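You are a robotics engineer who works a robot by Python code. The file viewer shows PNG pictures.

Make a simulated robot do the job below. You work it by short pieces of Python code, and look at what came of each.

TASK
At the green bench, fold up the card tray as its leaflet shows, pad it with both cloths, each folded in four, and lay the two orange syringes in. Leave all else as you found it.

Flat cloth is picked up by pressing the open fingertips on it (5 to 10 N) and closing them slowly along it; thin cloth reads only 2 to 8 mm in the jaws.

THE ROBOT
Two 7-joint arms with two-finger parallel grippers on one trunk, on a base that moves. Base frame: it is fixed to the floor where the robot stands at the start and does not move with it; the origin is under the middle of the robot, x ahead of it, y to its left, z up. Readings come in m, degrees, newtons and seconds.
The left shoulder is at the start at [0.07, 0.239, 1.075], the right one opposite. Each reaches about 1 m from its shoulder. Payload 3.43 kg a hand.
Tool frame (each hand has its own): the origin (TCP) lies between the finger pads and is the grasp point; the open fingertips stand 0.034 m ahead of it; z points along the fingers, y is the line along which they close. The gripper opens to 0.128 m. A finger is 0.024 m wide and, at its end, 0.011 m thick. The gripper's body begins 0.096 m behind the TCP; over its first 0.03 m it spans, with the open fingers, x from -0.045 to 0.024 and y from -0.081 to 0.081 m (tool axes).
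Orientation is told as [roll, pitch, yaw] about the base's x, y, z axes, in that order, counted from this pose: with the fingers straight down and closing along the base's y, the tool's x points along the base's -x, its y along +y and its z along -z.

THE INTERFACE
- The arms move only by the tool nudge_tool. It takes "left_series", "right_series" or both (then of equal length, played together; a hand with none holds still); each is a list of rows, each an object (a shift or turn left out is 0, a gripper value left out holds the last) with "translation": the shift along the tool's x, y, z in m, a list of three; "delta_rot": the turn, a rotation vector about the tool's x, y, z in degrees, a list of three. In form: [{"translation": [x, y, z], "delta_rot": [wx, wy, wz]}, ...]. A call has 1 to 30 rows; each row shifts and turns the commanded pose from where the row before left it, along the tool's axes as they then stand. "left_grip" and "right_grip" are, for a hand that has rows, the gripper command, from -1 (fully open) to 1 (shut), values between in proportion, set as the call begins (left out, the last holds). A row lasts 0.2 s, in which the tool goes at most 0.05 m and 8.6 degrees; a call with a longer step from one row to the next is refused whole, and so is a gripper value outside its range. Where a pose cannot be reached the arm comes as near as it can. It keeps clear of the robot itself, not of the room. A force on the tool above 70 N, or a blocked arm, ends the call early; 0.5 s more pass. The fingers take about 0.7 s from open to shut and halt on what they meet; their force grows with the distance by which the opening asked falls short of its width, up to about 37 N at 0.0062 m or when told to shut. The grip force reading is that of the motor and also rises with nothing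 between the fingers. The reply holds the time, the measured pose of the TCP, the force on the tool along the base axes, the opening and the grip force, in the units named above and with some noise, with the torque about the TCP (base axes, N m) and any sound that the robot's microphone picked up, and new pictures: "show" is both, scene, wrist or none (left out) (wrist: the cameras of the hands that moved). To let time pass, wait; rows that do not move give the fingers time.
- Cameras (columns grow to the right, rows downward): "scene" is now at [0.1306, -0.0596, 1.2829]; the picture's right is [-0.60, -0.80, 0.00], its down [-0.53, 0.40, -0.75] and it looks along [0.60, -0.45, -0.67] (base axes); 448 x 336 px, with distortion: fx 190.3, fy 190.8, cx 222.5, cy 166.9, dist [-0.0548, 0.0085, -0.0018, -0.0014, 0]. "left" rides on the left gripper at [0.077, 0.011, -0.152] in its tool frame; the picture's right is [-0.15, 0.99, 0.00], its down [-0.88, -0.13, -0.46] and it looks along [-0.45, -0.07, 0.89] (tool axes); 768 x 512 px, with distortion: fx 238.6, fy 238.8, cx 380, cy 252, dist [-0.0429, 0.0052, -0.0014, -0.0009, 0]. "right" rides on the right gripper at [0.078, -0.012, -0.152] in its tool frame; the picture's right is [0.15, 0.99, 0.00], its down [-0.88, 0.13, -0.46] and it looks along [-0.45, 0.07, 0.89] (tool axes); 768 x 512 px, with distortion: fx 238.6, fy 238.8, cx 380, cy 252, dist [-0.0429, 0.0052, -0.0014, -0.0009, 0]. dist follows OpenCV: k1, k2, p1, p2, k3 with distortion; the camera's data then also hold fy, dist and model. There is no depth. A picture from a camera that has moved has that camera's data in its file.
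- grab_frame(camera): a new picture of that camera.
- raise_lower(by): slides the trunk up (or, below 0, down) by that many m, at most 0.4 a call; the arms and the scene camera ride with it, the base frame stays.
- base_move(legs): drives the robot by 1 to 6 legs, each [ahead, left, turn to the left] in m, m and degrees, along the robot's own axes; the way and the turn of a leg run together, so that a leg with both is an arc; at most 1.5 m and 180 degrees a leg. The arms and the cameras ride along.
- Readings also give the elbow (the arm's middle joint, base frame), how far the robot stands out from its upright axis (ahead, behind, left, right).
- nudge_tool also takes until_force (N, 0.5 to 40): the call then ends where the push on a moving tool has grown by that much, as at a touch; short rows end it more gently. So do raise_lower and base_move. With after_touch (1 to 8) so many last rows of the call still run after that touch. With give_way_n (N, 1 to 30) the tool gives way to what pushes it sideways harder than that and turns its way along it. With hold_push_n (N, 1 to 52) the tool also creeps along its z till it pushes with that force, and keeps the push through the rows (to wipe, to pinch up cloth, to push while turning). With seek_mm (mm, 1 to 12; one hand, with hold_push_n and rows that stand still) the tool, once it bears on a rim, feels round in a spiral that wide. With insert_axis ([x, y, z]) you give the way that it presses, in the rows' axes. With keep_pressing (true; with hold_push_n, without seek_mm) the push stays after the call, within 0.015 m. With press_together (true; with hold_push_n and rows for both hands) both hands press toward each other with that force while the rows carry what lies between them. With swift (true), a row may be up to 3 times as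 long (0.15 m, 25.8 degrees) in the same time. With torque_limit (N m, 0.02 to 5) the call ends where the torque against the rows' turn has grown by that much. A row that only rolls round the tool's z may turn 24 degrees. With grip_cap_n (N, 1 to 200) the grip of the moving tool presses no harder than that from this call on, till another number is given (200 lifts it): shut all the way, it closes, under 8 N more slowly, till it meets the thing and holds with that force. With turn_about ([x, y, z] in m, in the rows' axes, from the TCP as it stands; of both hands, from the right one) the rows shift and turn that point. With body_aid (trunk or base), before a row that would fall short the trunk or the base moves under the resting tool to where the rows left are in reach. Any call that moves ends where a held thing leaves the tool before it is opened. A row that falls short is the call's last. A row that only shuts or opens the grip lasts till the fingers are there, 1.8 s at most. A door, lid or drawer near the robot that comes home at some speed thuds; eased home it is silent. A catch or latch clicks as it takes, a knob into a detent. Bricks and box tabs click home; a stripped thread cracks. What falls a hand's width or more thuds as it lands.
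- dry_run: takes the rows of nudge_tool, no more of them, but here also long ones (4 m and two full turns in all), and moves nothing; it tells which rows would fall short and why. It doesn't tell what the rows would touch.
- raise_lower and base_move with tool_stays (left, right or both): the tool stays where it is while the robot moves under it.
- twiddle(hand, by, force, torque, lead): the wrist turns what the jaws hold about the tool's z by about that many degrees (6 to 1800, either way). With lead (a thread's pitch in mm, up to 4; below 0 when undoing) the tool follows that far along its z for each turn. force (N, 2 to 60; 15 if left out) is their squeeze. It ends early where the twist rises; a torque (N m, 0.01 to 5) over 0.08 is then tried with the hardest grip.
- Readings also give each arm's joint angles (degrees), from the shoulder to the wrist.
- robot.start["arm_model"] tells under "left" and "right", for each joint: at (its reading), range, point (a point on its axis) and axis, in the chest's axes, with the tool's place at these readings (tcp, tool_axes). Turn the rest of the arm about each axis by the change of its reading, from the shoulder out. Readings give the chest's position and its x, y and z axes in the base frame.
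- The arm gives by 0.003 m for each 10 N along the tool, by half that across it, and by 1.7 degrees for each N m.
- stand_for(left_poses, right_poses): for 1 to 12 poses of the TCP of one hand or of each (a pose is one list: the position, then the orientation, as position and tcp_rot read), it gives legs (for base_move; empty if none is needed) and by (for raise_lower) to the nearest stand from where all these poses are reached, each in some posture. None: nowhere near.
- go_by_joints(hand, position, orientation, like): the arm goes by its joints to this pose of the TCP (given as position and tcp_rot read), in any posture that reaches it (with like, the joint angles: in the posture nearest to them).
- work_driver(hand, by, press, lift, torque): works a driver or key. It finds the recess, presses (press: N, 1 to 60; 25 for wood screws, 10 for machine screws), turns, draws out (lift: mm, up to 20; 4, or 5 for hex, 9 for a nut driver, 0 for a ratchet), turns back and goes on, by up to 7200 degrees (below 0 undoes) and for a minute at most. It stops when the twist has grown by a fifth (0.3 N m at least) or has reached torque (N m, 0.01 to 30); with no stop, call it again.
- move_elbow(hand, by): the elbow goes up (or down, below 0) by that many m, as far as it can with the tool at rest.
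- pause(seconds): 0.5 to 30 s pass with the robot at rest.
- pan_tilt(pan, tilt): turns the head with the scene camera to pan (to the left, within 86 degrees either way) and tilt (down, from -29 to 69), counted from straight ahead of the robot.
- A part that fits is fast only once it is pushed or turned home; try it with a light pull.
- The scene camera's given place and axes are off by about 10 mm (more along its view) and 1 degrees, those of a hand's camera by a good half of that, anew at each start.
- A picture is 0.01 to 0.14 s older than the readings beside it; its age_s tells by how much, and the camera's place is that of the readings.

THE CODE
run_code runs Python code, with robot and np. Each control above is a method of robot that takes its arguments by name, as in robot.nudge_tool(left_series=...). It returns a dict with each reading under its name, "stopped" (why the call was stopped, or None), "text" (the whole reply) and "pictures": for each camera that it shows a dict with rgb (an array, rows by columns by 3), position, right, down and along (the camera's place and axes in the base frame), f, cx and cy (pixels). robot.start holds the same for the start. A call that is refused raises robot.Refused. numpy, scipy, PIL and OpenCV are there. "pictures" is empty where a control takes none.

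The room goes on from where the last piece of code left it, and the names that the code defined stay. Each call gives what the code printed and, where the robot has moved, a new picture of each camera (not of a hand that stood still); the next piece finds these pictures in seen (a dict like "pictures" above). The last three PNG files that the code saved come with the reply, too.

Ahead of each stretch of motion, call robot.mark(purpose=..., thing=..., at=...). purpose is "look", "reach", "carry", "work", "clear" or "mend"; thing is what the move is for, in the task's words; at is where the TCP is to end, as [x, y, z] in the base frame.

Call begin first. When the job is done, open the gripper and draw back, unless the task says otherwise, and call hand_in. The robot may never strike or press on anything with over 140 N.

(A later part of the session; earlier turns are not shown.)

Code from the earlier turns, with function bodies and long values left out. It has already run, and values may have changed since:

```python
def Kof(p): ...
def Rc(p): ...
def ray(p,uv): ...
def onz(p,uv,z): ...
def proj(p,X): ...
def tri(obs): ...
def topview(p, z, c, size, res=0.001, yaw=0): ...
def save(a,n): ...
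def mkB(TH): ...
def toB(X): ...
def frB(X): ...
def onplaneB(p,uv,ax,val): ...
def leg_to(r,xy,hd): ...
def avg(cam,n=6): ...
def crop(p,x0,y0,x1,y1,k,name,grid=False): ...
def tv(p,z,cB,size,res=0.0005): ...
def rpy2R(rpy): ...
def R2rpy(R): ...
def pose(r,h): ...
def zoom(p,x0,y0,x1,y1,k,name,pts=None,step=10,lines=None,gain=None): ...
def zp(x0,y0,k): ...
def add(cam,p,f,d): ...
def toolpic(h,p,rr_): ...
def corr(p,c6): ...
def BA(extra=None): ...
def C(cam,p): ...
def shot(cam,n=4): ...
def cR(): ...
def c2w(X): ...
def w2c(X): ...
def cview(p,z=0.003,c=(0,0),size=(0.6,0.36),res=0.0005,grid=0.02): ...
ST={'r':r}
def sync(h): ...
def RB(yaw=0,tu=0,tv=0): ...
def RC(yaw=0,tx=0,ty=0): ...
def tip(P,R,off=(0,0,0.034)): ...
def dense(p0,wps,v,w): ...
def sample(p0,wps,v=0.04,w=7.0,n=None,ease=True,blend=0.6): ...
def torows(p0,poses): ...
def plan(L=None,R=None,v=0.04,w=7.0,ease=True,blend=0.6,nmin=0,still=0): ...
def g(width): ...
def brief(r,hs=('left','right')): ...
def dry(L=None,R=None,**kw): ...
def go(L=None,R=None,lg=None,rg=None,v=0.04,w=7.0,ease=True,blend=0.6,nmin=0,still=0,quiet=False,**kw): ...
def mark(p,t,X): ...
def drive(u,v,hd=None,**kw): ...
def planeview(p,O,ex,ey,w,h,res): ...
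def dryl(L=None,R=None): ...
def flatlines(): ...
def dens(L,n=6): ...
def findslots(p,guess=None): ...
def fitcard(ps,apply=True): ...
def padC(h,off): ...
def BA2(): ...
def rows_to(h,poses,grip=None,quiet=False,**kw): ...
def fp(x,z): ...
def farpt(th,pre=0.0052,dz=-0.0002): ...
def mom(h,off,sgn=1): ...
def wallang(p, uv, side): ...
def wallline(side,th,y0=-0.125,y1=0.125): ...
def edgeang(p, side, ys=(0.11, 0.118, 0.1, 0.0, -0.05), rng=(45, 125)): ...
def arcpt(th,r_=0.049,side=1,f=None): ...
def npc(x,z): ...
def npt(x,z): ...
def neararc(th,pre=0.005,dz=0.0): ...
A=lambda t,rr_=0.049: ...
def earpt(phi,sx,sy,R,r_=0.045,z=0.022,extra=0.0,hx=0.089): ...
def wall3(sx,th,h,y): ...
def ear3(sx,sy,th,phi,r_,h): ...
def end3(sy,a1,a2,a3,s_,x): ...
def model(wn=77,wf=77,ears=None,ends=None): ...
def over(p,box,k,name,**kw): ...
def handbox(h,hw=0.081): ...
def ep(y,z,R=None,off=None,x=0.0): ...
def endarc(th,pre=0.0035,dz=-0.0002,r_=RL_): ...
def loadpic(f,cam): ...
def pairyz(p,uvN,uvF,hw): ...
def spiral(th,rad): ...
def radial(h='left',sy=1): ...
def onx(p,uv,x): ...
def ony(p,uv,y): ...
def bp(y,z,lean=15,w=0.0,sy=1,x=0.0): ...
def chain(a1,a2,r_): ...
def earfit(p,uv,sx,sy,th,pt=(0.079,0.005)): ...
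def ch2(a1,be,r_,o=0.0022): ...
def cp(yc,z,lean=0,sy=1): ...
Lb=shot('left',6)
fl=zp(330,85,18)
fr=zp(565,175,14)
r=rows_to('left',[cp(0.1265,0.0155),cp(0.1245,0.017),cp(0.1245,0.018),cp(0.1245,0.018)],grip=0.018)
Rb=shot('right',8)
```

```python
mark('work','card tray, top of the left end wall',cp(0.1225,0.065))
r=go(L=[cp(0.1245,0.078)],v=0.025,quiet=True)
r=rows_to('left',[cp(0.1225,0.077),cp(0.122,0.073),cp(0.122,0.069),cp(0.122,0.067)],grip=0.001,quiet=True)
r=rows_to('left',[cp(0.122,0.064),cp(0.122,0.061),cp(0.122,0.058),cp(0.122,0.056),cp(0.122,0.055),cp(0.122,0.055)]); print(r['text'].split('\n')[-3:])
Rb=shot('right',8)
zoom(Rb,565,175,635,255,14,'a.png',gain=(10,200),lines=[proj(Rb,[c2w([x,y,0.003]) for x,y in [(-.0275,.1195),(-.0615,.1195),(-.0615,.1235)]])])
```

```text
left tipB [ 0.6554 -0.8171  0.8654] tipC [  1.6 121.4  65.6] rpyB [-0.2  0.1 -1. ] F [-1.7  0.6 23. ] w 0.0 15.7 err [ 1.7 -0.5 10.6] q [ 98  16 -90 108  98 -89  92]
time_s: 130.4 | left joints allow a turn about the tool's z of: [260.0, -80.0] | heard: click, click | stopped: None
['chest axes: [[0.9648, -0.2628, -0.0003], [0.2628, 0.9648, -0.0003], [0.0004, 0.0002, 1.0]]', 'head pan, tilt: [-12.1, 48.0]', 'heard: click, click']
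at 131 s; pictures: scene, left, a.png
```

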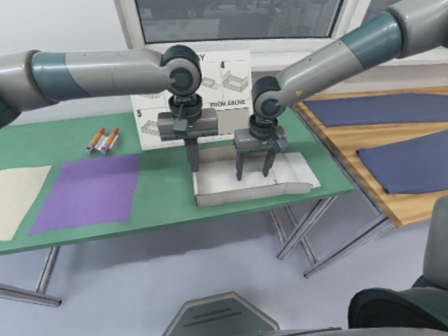

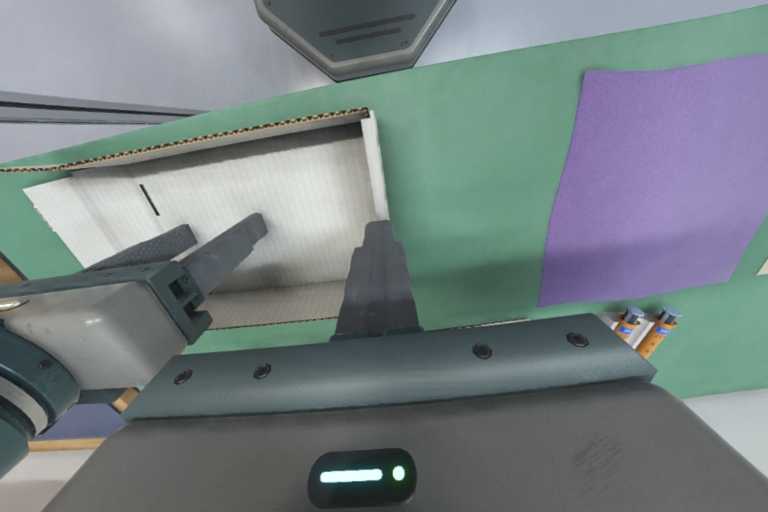

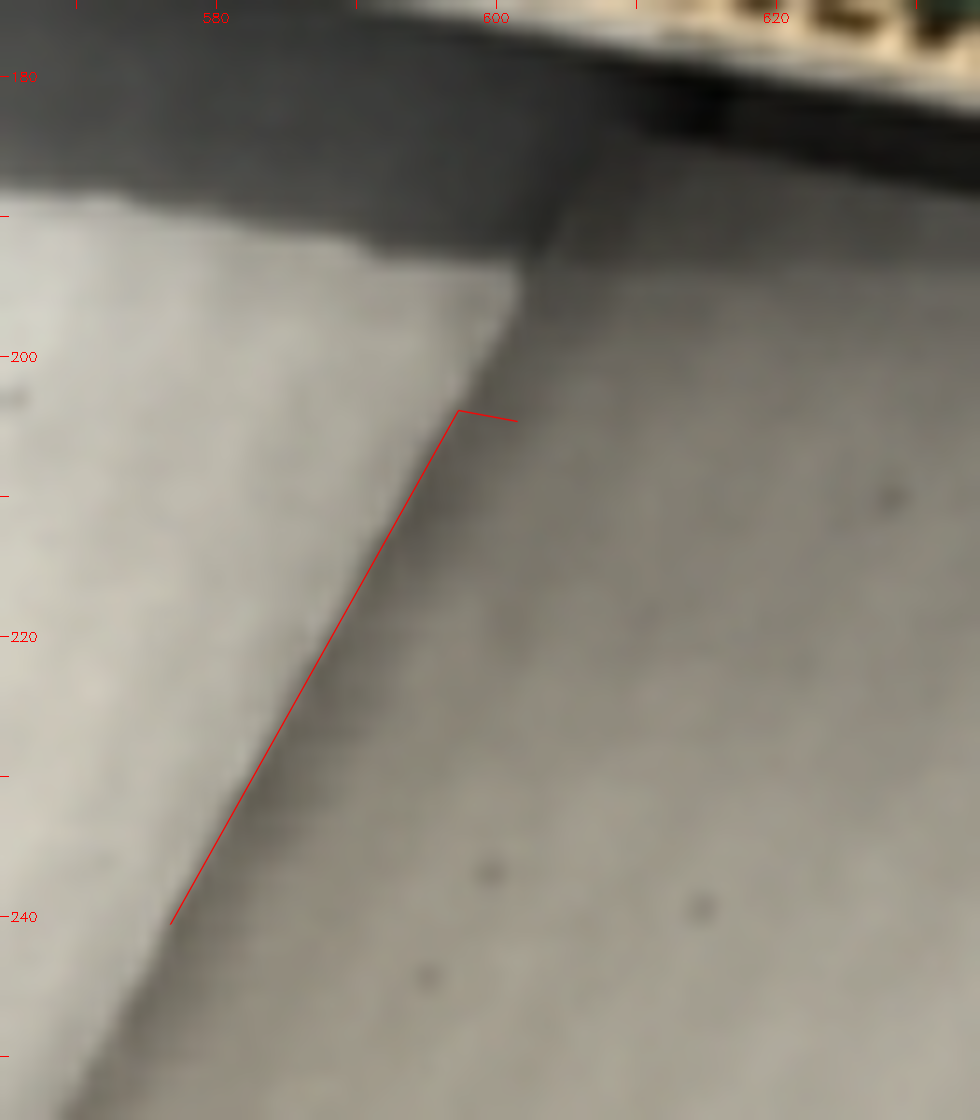

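```python
Rr=RC(0,0,-10)
seq=[tip(c2w([0,-0.06,0.085]),RC(0)),tip(c2w([-0.118,-0.17,0.08]),Rr),tip(c2w([-0.118,-0.17,0.022]),Rr),earpt(60,-1,-1,Rr,hx=.085),earpt(150,-1,-1,Rr,hx=.085),tip(c2w([0,-0.16,0.085]),Rr),tip(c2w([0.118,-0.17,0.022]),Rr),earpt(150,1,-1,Rr,hx=.085),tip(c2w([0,-0.16,0.085]),Rr),tip(c2w([0,-0.235,0.003]),RC(0,0,-3)),tip(c2w([0,-0.18,0.06]),RC(0,0,-3)),bp(0.25,0.01,15,0,-1),bp(0.11,0.098,2,0.055,-1),cp(0.12,0.02,0,-1)]
dryl(R=seq,L=[cp(0.12,0.085),cp(0.05,0.08),cp(0.05,0.003)])
```

```text
every row is in reach
at 131 s; pictures: scene
```

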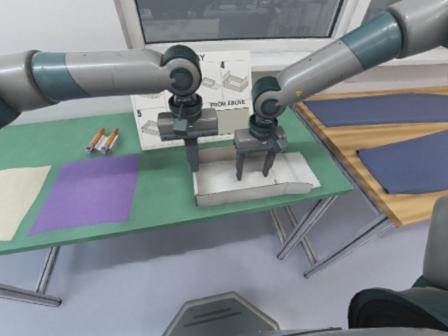

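```python
mark('clear','card tray',tip(c2w([0,-0.058,0.05]),RC(0)))
sync('right')
r=go(L=[cp(0.121,0.080)],R=[tip(c2w([-0.002,-0.058,0.05]),RC(0))],v=0.025,ease=False)
sync('right')
mark('reach','card tray, near right ear',tip(c2w([-0.118,-0.17,0.024]),Rr))
r=go(L=[cp(0.085,0.085),cp(0.052,0.075),cp(0.05,0.04),cp(0.05,0.008)+(0.012,)],R=[tip(c2w([-0.02,-0.085,0.085]),RC(0,0,-3)),tip(c2w([-0.105,-0.165,0.088]),Rr),tip(c2w([-0.122,-0.17,0.065]),Rr),tip(c2w([-0.120,-0.17,0.024]),Rr)],lg=0.075,rg=0.001,v=0.025,blend=0.4)
mark('work','card tray',cp(0.05,0.003))
r=go(L=[cp(0.05,0.003)],v=0.003,nmin=3,hold_push_n=30,keep_pressing=True)
Lc=shot('left',4);Rc_=shot('right',4)
kw=dict(wn=87,wf=87,ears={(-1,-1):-8,(1,-1):-8},ends={1:(90,90,90),-1:(0,0,0)})
over(Lc,(0,60,560,380),2,'a.png',**kw);over(Rc_,(240,100,700,380),3,'b.png',**kw)
fitcard([Lc,Rc_],apply=False)
```

```text
left tipB [ 0.655 -0.817  0.88 ] tipC [  1.3 121.6  80.2] rpyB [ 0.   0.3 -1. ] F [ 0.3  0.2 -0.5] w 0.0 16.3 err [1.5 0.6 0.2] q [ 99  16 -90 109 100 -90  92]
right tipB [ 0.6486 -0.9992  0.8365] tipC [ -2.3 -60.6  36.7] rpyB [ 0.   0.2 -0.6] F [-0.1 -0.5 -0.2] w 0.0756 0.0 err [ -0.2  -2.6 -13.3] q [ -54  145   47  124  -74   59 -106]
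time_s: 132.4 | left joints allow a turn about the tool's z of: [260.0, -80.0] | right joints allow a turn about the tool's z of: [280.0, -60.0] | stopped: None
left tipB [ 0.6532 -0.8881  0.8075] tipC [ 0.6 50.5  7.7] rpyB [ 0.1  0.5 -1. ] F [0.6 1.4 0. ] w 0.0747 0.0 err [ 0.9  0.4 -0.3] q [ 93   6 -94 102  93 -86  94]
right tipB [ 0.5291 -1.1068  0.8225] tipC [-120.2 -170.2   22.7] rpyB [10.1  0.1 -0.8] F [ 0.1 -0.4  1.1] w 0.0 28.8 err [-0.1 -0.2 -1.3] q [ -45  112   39  142  -83   64 -115]
time_s: 135.8 | left joints allow a turn about the tool's z of: [260.0, -80.0] | right joints allow a turn about the tool's z of: [290.0, -50.0] | stopped: None
left tipB [ 0.6534 -0.8878  0.8025] tipC [ 0.7 50.8  2.7] rpyB [-0.1  0.2 -1. ] F [-2.7  3.5 33.6] w 0.0744 0.0 err [ 0.8  0.9 -0.3] q [ 93   6 -94 102  92 -86  94]
time_s: 136.8 | left joints allow a turn about the tool's z of: [260.0, -80.0] | stopped: None
{(1, -1): array([  44.3, -121.4]), (-1, -1): array([ -45. , -121.2])}
{}
shift [-0.2135  0.2023] -0.06824240292843982 {'c': array([ 0.6519, -0.9386]), 'a': np.float64(-0.8840035296515023)}
at 137 s; pictures: scene, right, left, a.png, b.png
```

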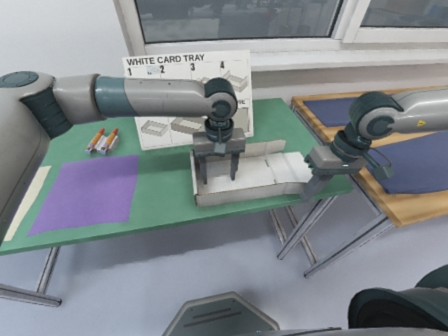

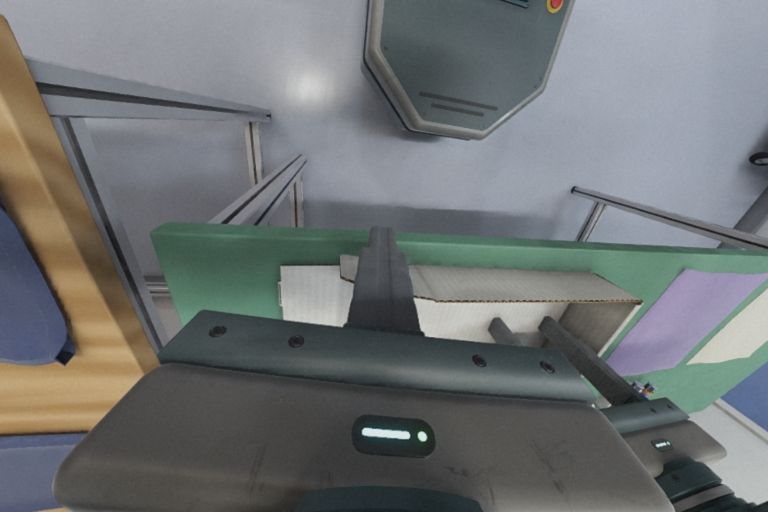

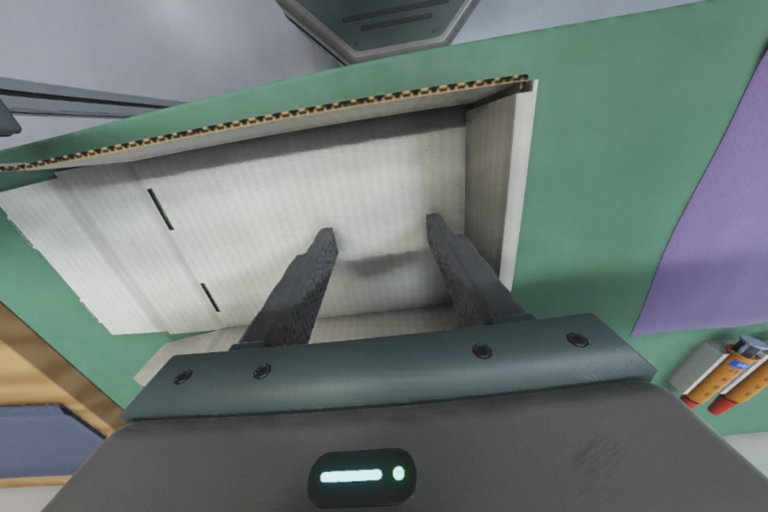

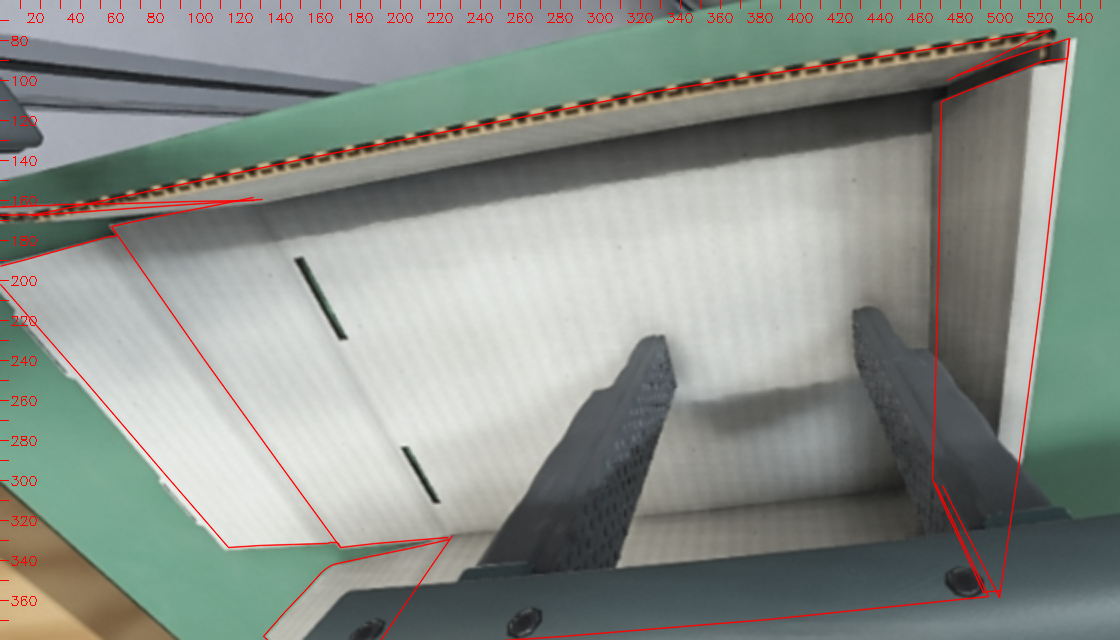

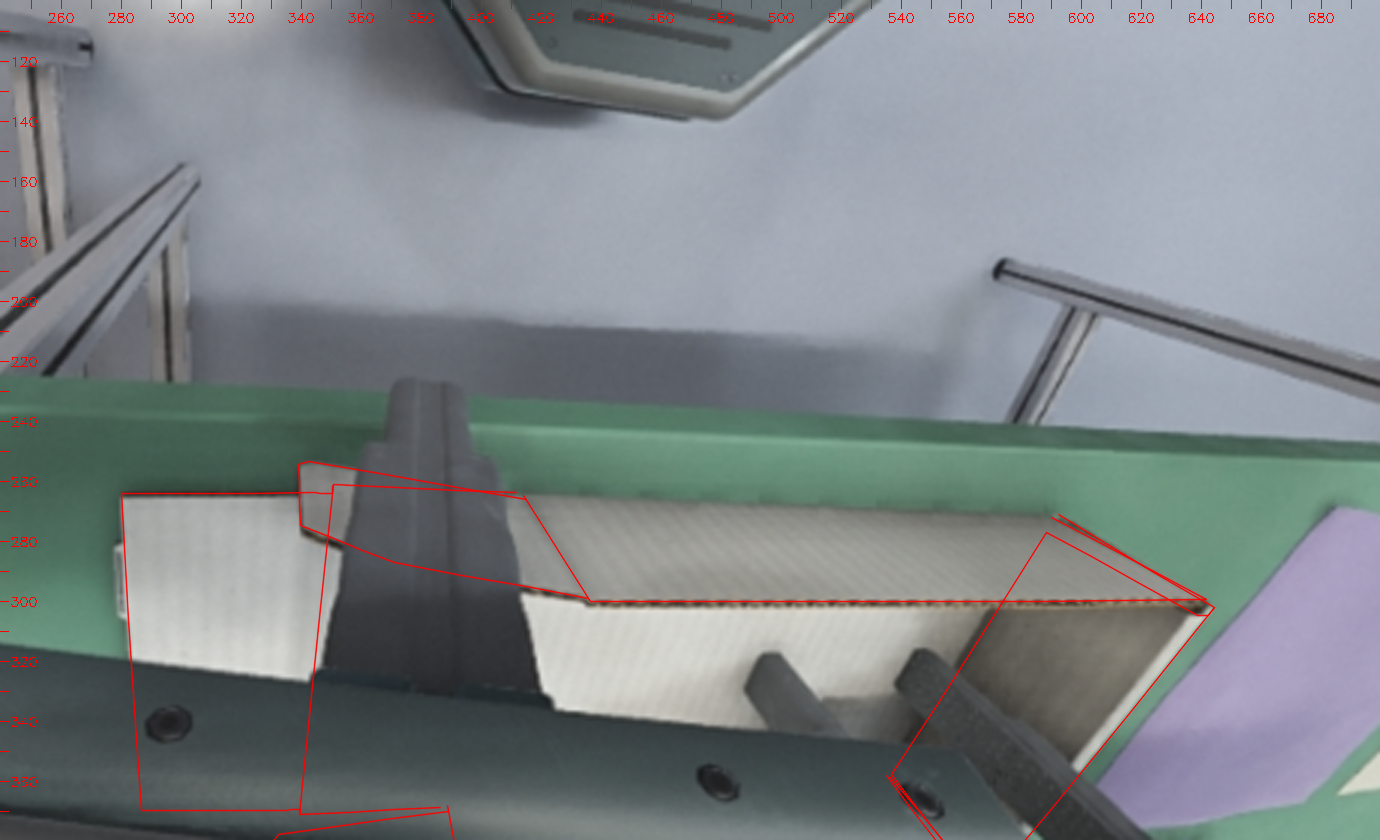

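```python
E=lambda t,sx,z=0.022:earpt(t,sx,-1,Rr,z=z,hx=0.085)
mark('work','card tray, near right ear',E(150,-1))
r=rows_to('right',[E(t,-1) for t in(-15,0,15,32,50,68,86,104,120,134,145,150)])
P1=shot('left',2)
mark('reach','card tray, far right ear',tip(c2w([0.12,-0.17,0.024]),Rr))
r=go(R=[E(125,-1,0.026),E(100,-1,0.035),E(76,-1,0.052),tip(c2w([-0.03,-0.162,0.078]),Rr),tip(c2w([0.105,-0.17,0.078]),Rr)+(0.035,),tip(c2w([0.123,-0.17,0.060]),Rr),tip(c2w([0.121,-0.17,0.024]),Rr)],v=0.018,blend=0.4)
P2=shot('left',3)
over(P1,(0,100,320,380),3,'a.png',wn=87,wf=87,ears={(-1,-1):148})
over(P2,(0,100,320,380),3,'b.png',wn=87,wf=87,ears={(-1,-1):76,(1,-1):-8})
```

```text
right tipB [ 0.6021 -1.0327  0.8214] tipC [-48.4 -94.9  21.6] rpyB [10.   0.  -0.8] F [ 0.6 -2.   0.1] w 0.0 28.8 err [-0.6 -0.8 -0.4] q [ -51  132   41  132  -78   51 -111]
time_s: 139.6 | right joints allow a turn about the tool's z of: [290.0, -60.0] | stopped: None
right tipB [ 0.7705 -1.1112  0.8236] tipC [ 121.3 -170.8   23.8] rpyB [10.1  0.  -0.8] F [-0.4 -0.6  0.7] w 0.0 28.6 err [ 0.3 -0.9 -0.2] q [ -60  135   45   97  -62   60 -144]
time_s: 143.7 | right joints allow a turn about the tool's z of: [330.0, -30.0] | stopped: None
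at 144 s; pictures: scene, right, a.png, b.png
```

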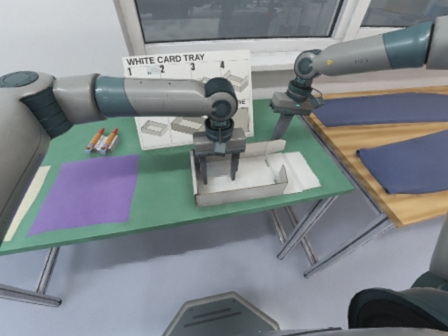

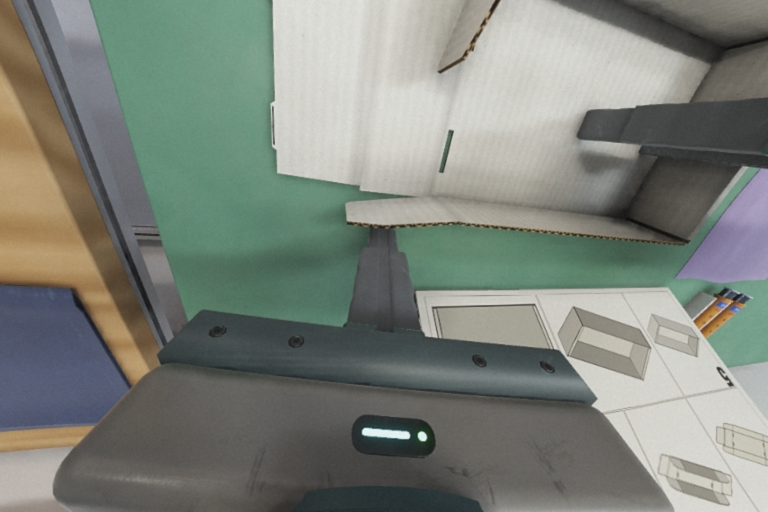

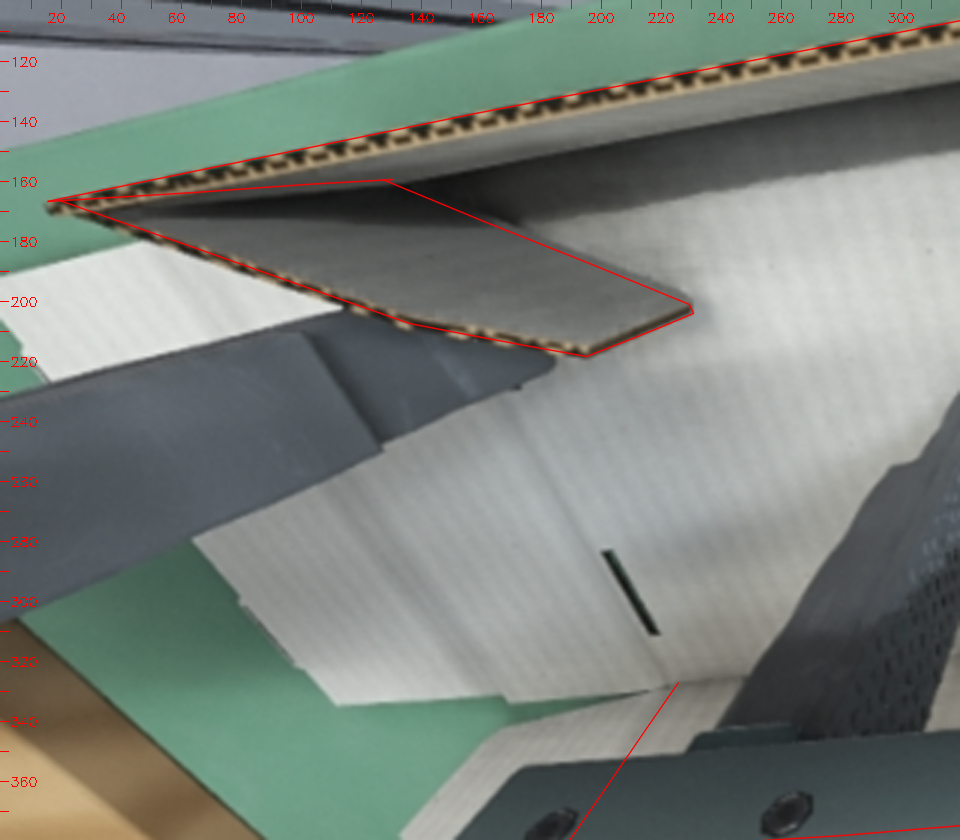

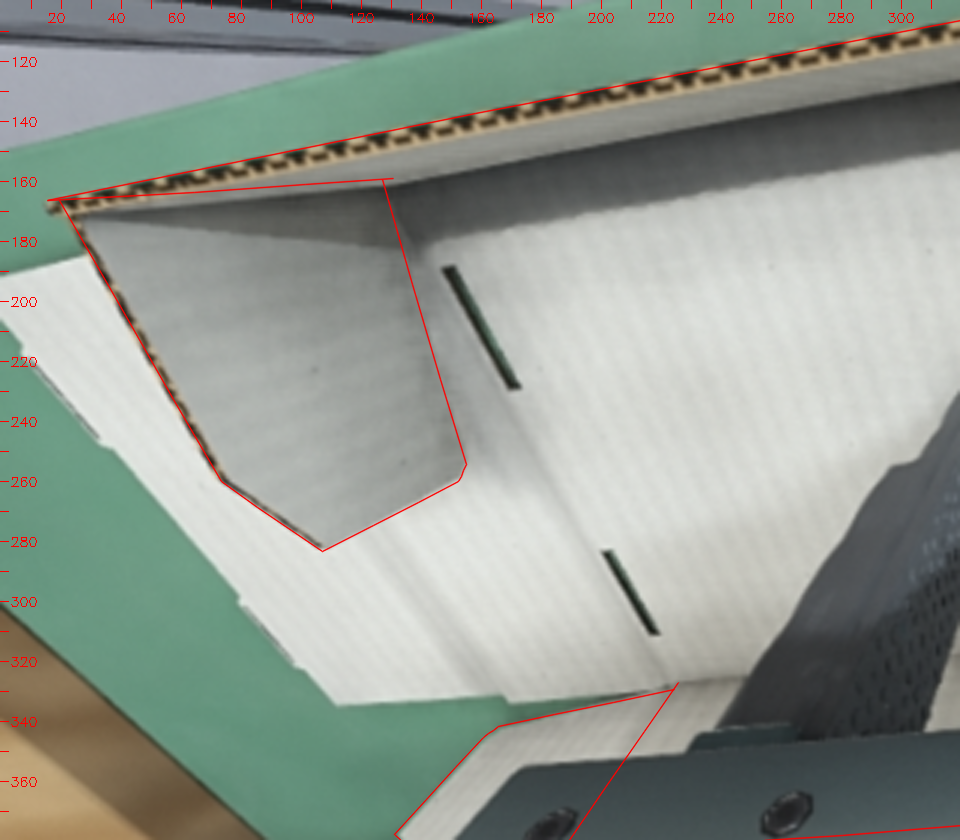

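```python
mark('work','card tray, far right ear',E(162,1))
r=rows_to('right',[E(t,1) for t in(-15,0,15,32,50,68,86,104,120,135,148,157,162)])
P1=shot('right',2)
mark('reach','card tray, near right ear',E(70,-1))
r=go(R=[E(135,1),E(110,1),E(85,1),tip(c2w([0.025,-0.162,0.022]),Rr),tip(c2w([-0.025,-0.163,0.022]),Rr),E(68,-1)],v=0.016,blend=0.4)
P2=shot('left',3);P3=shot('right',3)
over(P1,(240,100,560,380),3,'a.png',wn=88,wf=87,ears={(1,-1):160})
over(P2,(0,100,320,380),3,'b.png',wn=88,wf=87,ears={(-1,-1):76,(1,-1):86})
```

```text
right tipB [ 0.7064 -1.0266  0.8219] tipC [ 55.8 -87.2  22.1] rpyB [10.   0.1 -0.8] F [-1.2 -0.8 -0.1] w 0.0 28.8 err [-0.3 -0.7  0.1] q [ -57  139   44  113  -67   53 -126]
time_s: 146.8 | right joints allow a turn about the tool's z of: [300.0, -50.0] | stopped: None
right tipB [ 0.6009 -1.0955  0.8214] tipC [ -48.5 -157.7   21.6] rpyB [10.  -0.1 -0.8] F [ 0.  -0.4  0.4] w 0.0 28.6 err [ 1.  -0.8 -0.4] q [ -47  123   36  130  -77   56 -121]
time_s: 149.6 | right joints allow a turn about the tool's z of: [310.0, -50.0] | stopped: None
at 150 s; pictures: scene, right, a.png, b.png
```

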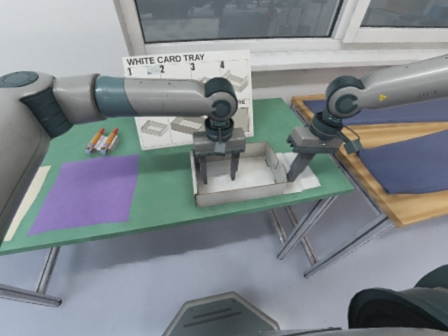

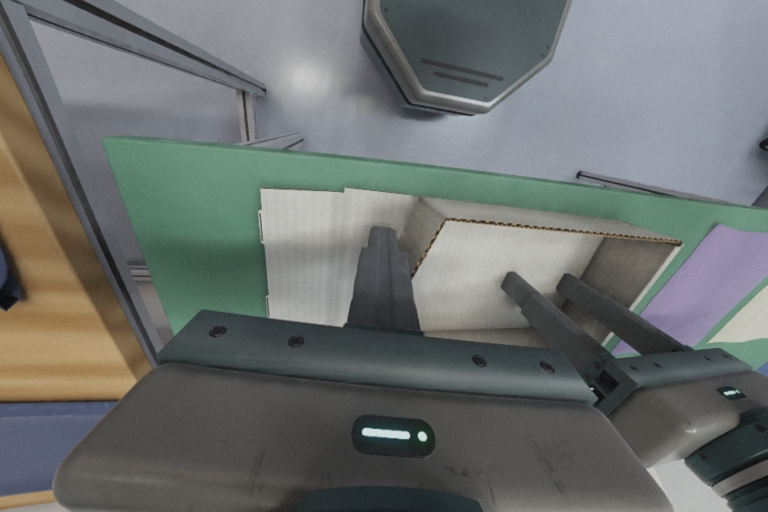

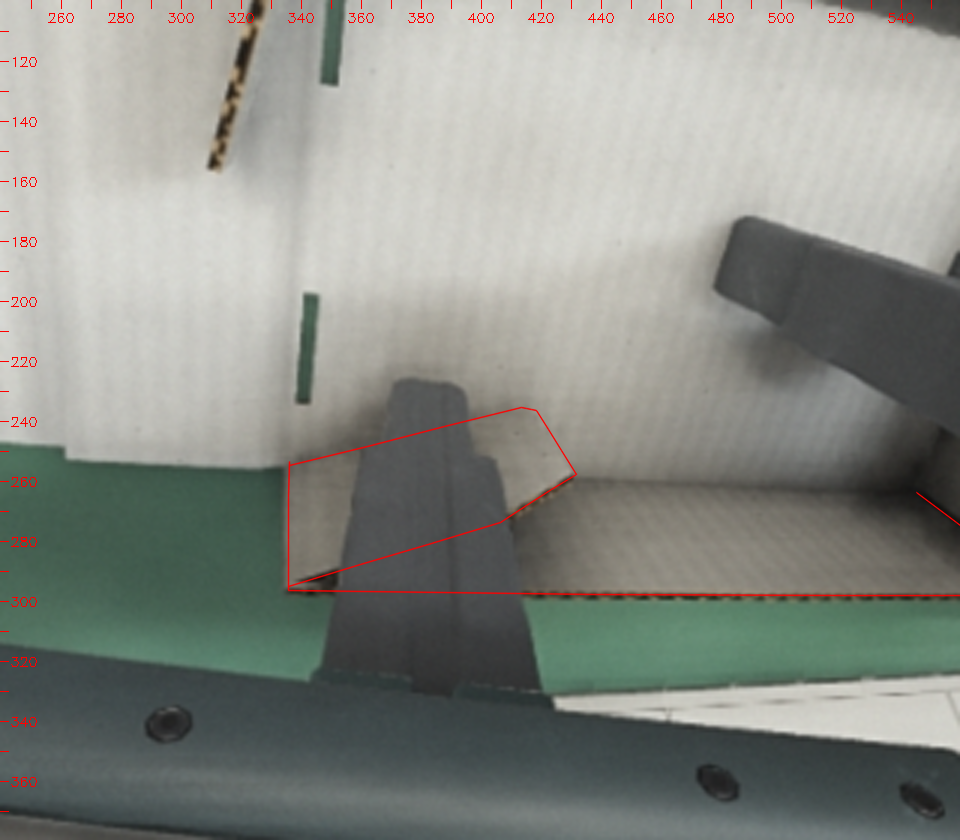

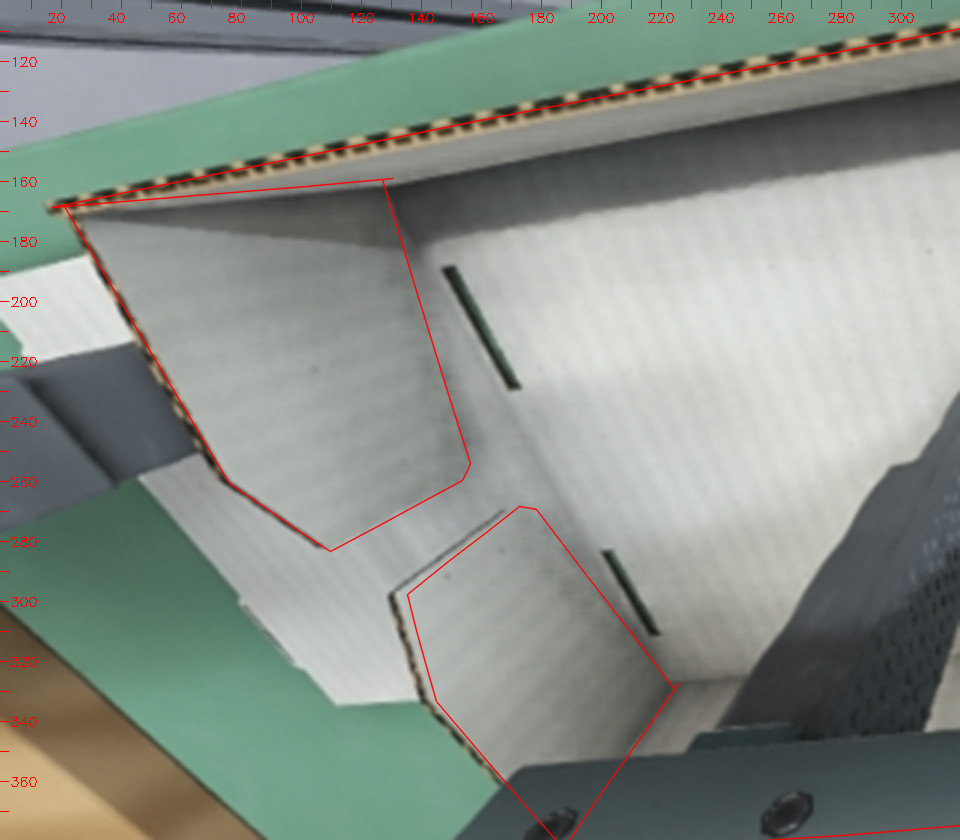

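```python
mark('work','card tray, near right ear',E(165,-1))
r=rows_to('right',[E(t,-1) for t in(85,104,122,138,151,160,165)],quiet=True)
P1=shot('left',2)
RER=RC(0,0,-2.9); offO=(0,-0.0375,0.034)
def er(y,z): return tip(c2w([0,-y,z]),RER,offO)
mark('reach','card tray, right end flap',er(0.2545,0))
r=go(R=[E(138,-1),E(112,-1),E(86,-1),tip(c2w([-0.035,-0.172,0.024]),RC(0,0,-8))],v=0.016,blend=0.4,quiet=True)
r=go(R=[er(0.255,0.028),er(0.268,0.016),er(0.267,0.004)+(0.010,)],rg=0.075,v=0.025,blend=0.4); F0=cR().T@toB(r['right_ft_force'])
P2=shot('left',3);P3=shot('right',3)
over(P1,(0,100,320,380),3,'a.png',wn=88,wf=87,ears={(-1,-1):162,(1,-1):83})
over(P3,(240,60,640,380),3,'b.png',wn=88,wf=87,ears={(-1,-1):86,(1,-1):83},ends={-1:(0,0,0)})
print(padC('right',offO)*1000)
```

```text
right tipB [ 0.6485 -1.1691  0.8055] tipC [   0.1 -230.5    5.7] rpyB [ 2.8  0.  -0.8] F [-0.3 -0.5  0.9] w 0.075 0.0 err [ 0.1 -0.9 -0.2] q [ -48  124   33  120  -78   60 -131]
time_s: 155.4 | right joints allow a turn about the tool's z of: [320.0, -40.0] | stopped: None
[   0.1818 -268.0036    3.9087]
at 155 s; pictures: scene, right, a.png, b.png
```

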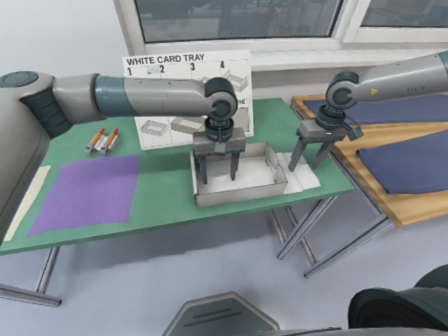

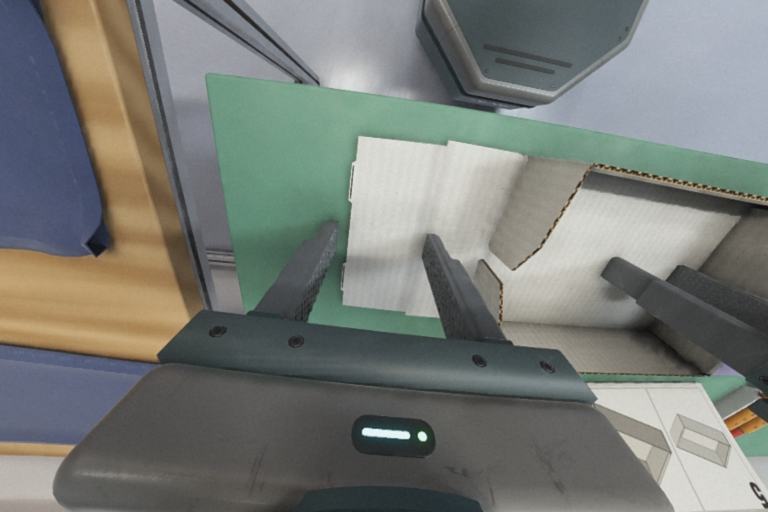

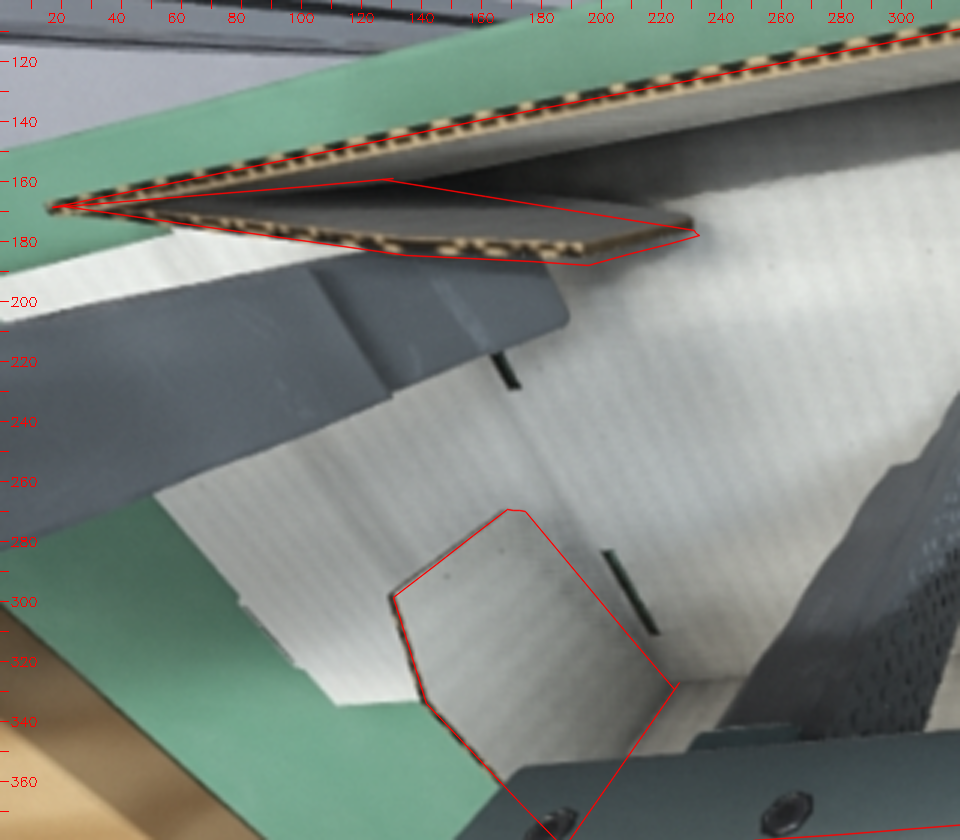

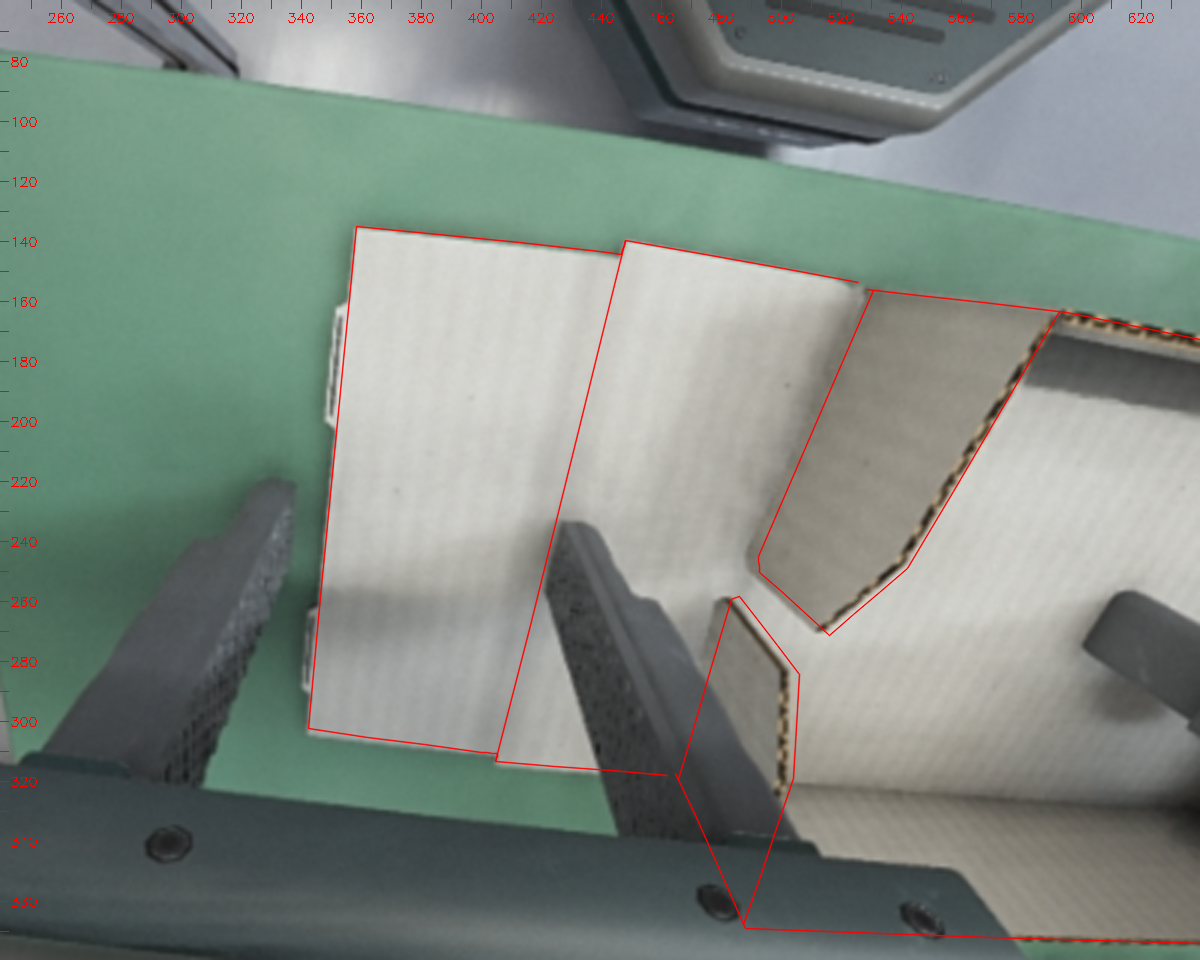

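```python
def inarc(be,N=9.0,a1=0.0):
    P=end3(1,a1,be/2,be/2,0.1310,0); b=np.radians(a1+be); T=3.1*min(1,be/15)
    y=P[1]+0.0013*np.sin(b)-(N*np.cos(b)+T*np.sin(b))*0.00058; z=P[2]-0.0013*np.cos(b)-(N*np.sin(b)-T*np.cos(b))*0.00036-0.0004
    return er(y,z)
def axial(be):
    F=cR().T@toB(ST['r']['right_ft_force'])-F0; b=np.radians(be); Fy=-F[1]
    N=Fy*np.cos(b)+F[2]*np.sin(b); print('   pad',(padC('right',offO)*1000).round(1),'N',round(N,1),'T',round(Fy*np.sin(b)-F[2]*np.cos(b),1)); return N
mark('work','card tray, right end flap',inarc(80))
r=rows_to('right',[er(0.265,0.0002),er(0.261,-0.0003),er(0.257,-0.0003),er(0.2545,-0.0003),inarc(0)]); N=axial(0)
if 6<N<13:
    r=rows_to('right',[inarc(t) for t in(2,6,11,17,24,30)]); N=axial(30)
    if N>5.5:
        r=rows_to('right',[inarc(t) for t in(35,42,49,56)]); N=axial(56)
        if N>5:
            r=rows_to('right',[inarc(t) for t in(62,70,77,82)]); N=axial(82)
```

```text
right tipB [ 0.6487 -1.1591  0.8017] tipC [   0.2 -220.6    1.9] rpyB [ 2.   0.  -0.9] F [ -0.8 -10.8   4.4] w 0.0762 4.6 err [ 0.2 -4.2  0.2] q [ -49  126   33  120  -78   59 -128]
time_s: 156.7 | right joints allow a turn about the tool's z of: [310.0, -40.0] | stopped: None
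   pad [   0.2 -258.1    0.6] N 10.3 T -3.5
right tipB [ 0.6488 -1.1513  0.8327] tipC [   0.2 -212.7   32.9] rpyB [ 1.9  0.1 -0.9] F [ -1.7 -11.7   2.8] w 0.0765 5.0 err [ 0.2 -4.2 -0.1] q [ -46  126   35  121  -75   63 -128]
time_s: 158.3 | right joints allow a turn about the tool's z of: [310.0, -40.0] | stopped: None
   pad [   0.2 -250.2   31.7] N 10.6 T 3.9
right tipB [ 0.6495 -1.1309  0.8531] tipC [   0.6 -192.4   53.3] rpyB [ 2.2  0.  -0.8] F [-0.6 -4.9  2.3] w 0.0756 2.3 err [ 0.5 -1.6  0.2] q [ -45  128   37  121  -72   64 -127]
time_s: 159.6 | right joints allow a turn about the tool's z of: [310.0, -40.0] | stopped: None
   pad [   0.6 -229.8   51.9] N 3.6 T 2.9
at 160 s; pictures: scene, right
```

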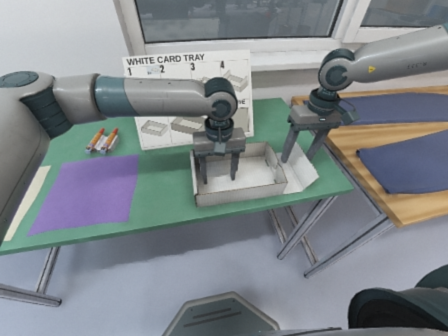

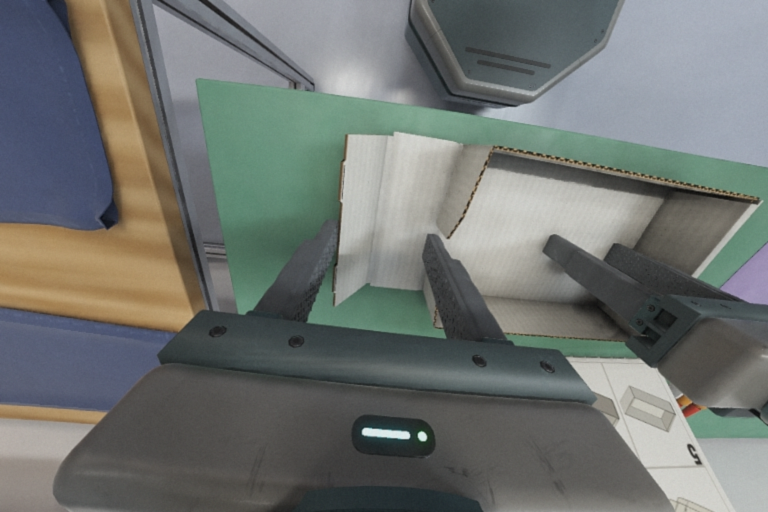

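```python
P3=shot('right',4);P2=shot('left',3)
zoom(P3,310,120,430,320,6,'a.png')
over(P2,(0,140,200,400),4,'b.png',ends={-1:(1,28,28)})
```

```text
at 160 s; pictures: a.png, b.png
```

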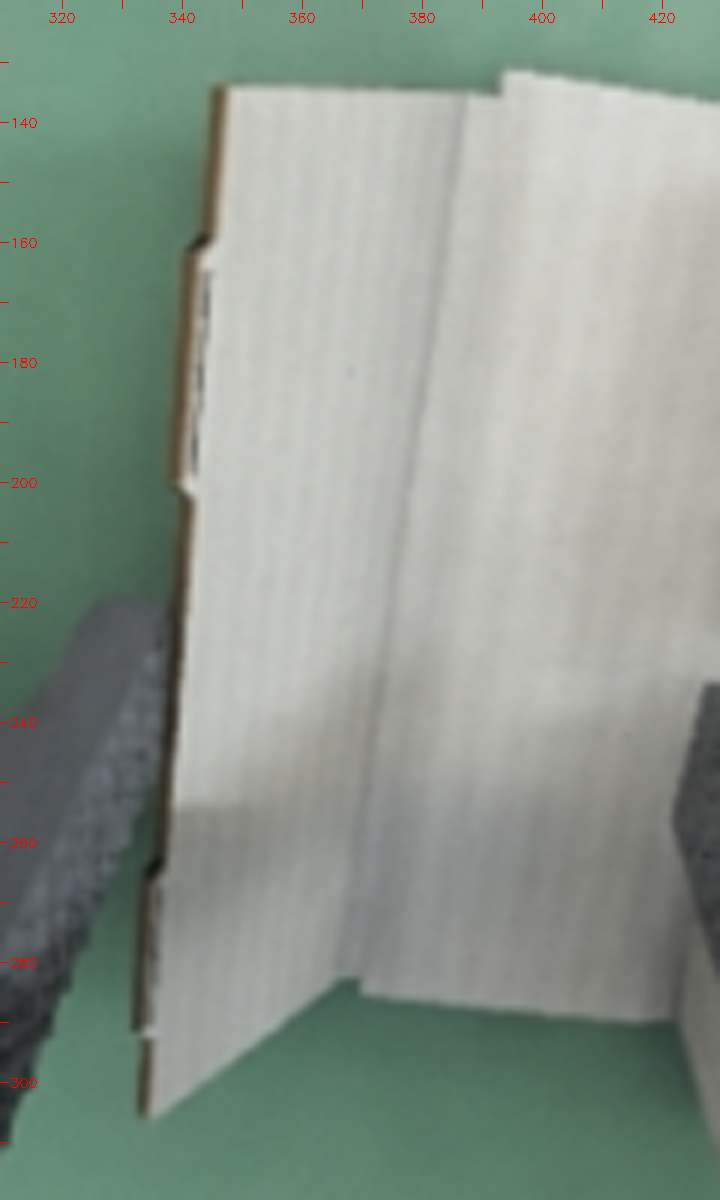

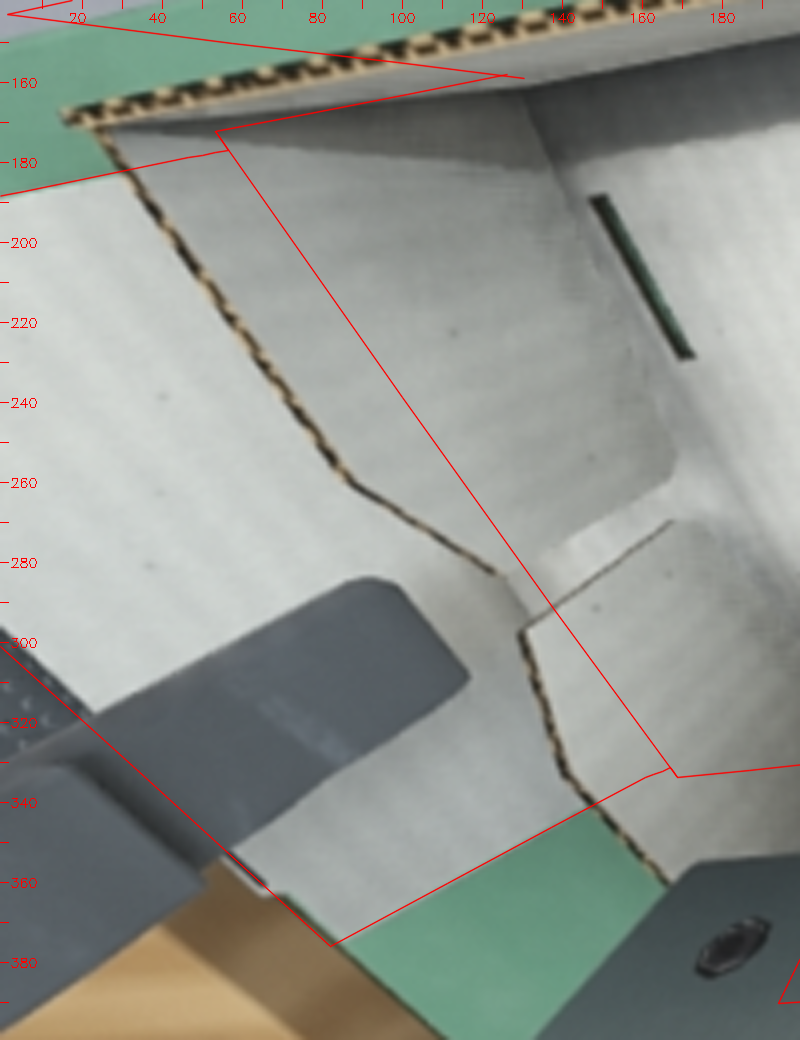

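```python
r=rows_to('right',[er(0.222,0.055),er(0.213,0.057),er(0.207,0.058),er(0.205,0.058)]); axial(80)
BP=lambda y,z,lean=15,w=0.0:bp(y,z,lean,w,-1)
mark('reach','card tray, right end flap',BP(0.256,0.009))
r=go(R=[er(0.218,0.056),er(0.236,0.052),er(0.262,0.050),er(0.285,0.050)],v=0.018,quiet=True)
P3=shot('right',3)
r=go(R=[BP(0.264,0.050,9),BP(0.265,0.028,14),BP(0.257,0.009,15)],rg=0.001,v=0.014,blend=0.4); F0=cR().T@toB(r['right_ft_force'])
P4=shot('right',3)
over(P3,(300,100,620,380),3,'a.png',wn=88,wf=87,ends={-1:(1,13,13)})
over(P4,(300,100,620,380),3,'b.png',wn=88,wf=87,ends={-1:(1,13,13)})
```

```text
right tipB [ 0.6497 -1.1078  0.8599] tipC [   0.4 -169.3   60.1] rpyB [ 2.6  0.  -0.9] F [-0.5 -2.8  1.3] w 0.0753 0.9 err [ 0.4 -1.6  0.2] q [ -45  130   38  122  -71   62 -124]
time_s: 160.8 | right joints allow a turn about the tool's z of: [310.0, -50.0] | stopped: None
   pad [   0.4 -206.7   58.4] N 0.8 T 2.2
right tipB [ 0.6481 -1.2058  0.8044] tipC [   0.4 -267.3    4.6] rpyB [15.2 -0.1 -0.8] F [ 0.1 -0.8  1. ] w 0.0 28.7 err [ 0.3 -0.5 -0.8] q [ -47  112   33  113  -68   61 -150]
time_s: 164.5 | right joints allow a turn about the tool's z of: [360.0, -20.0] | stopped: None
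at 165 s; pictures: scene, right, a.png, b.png
```

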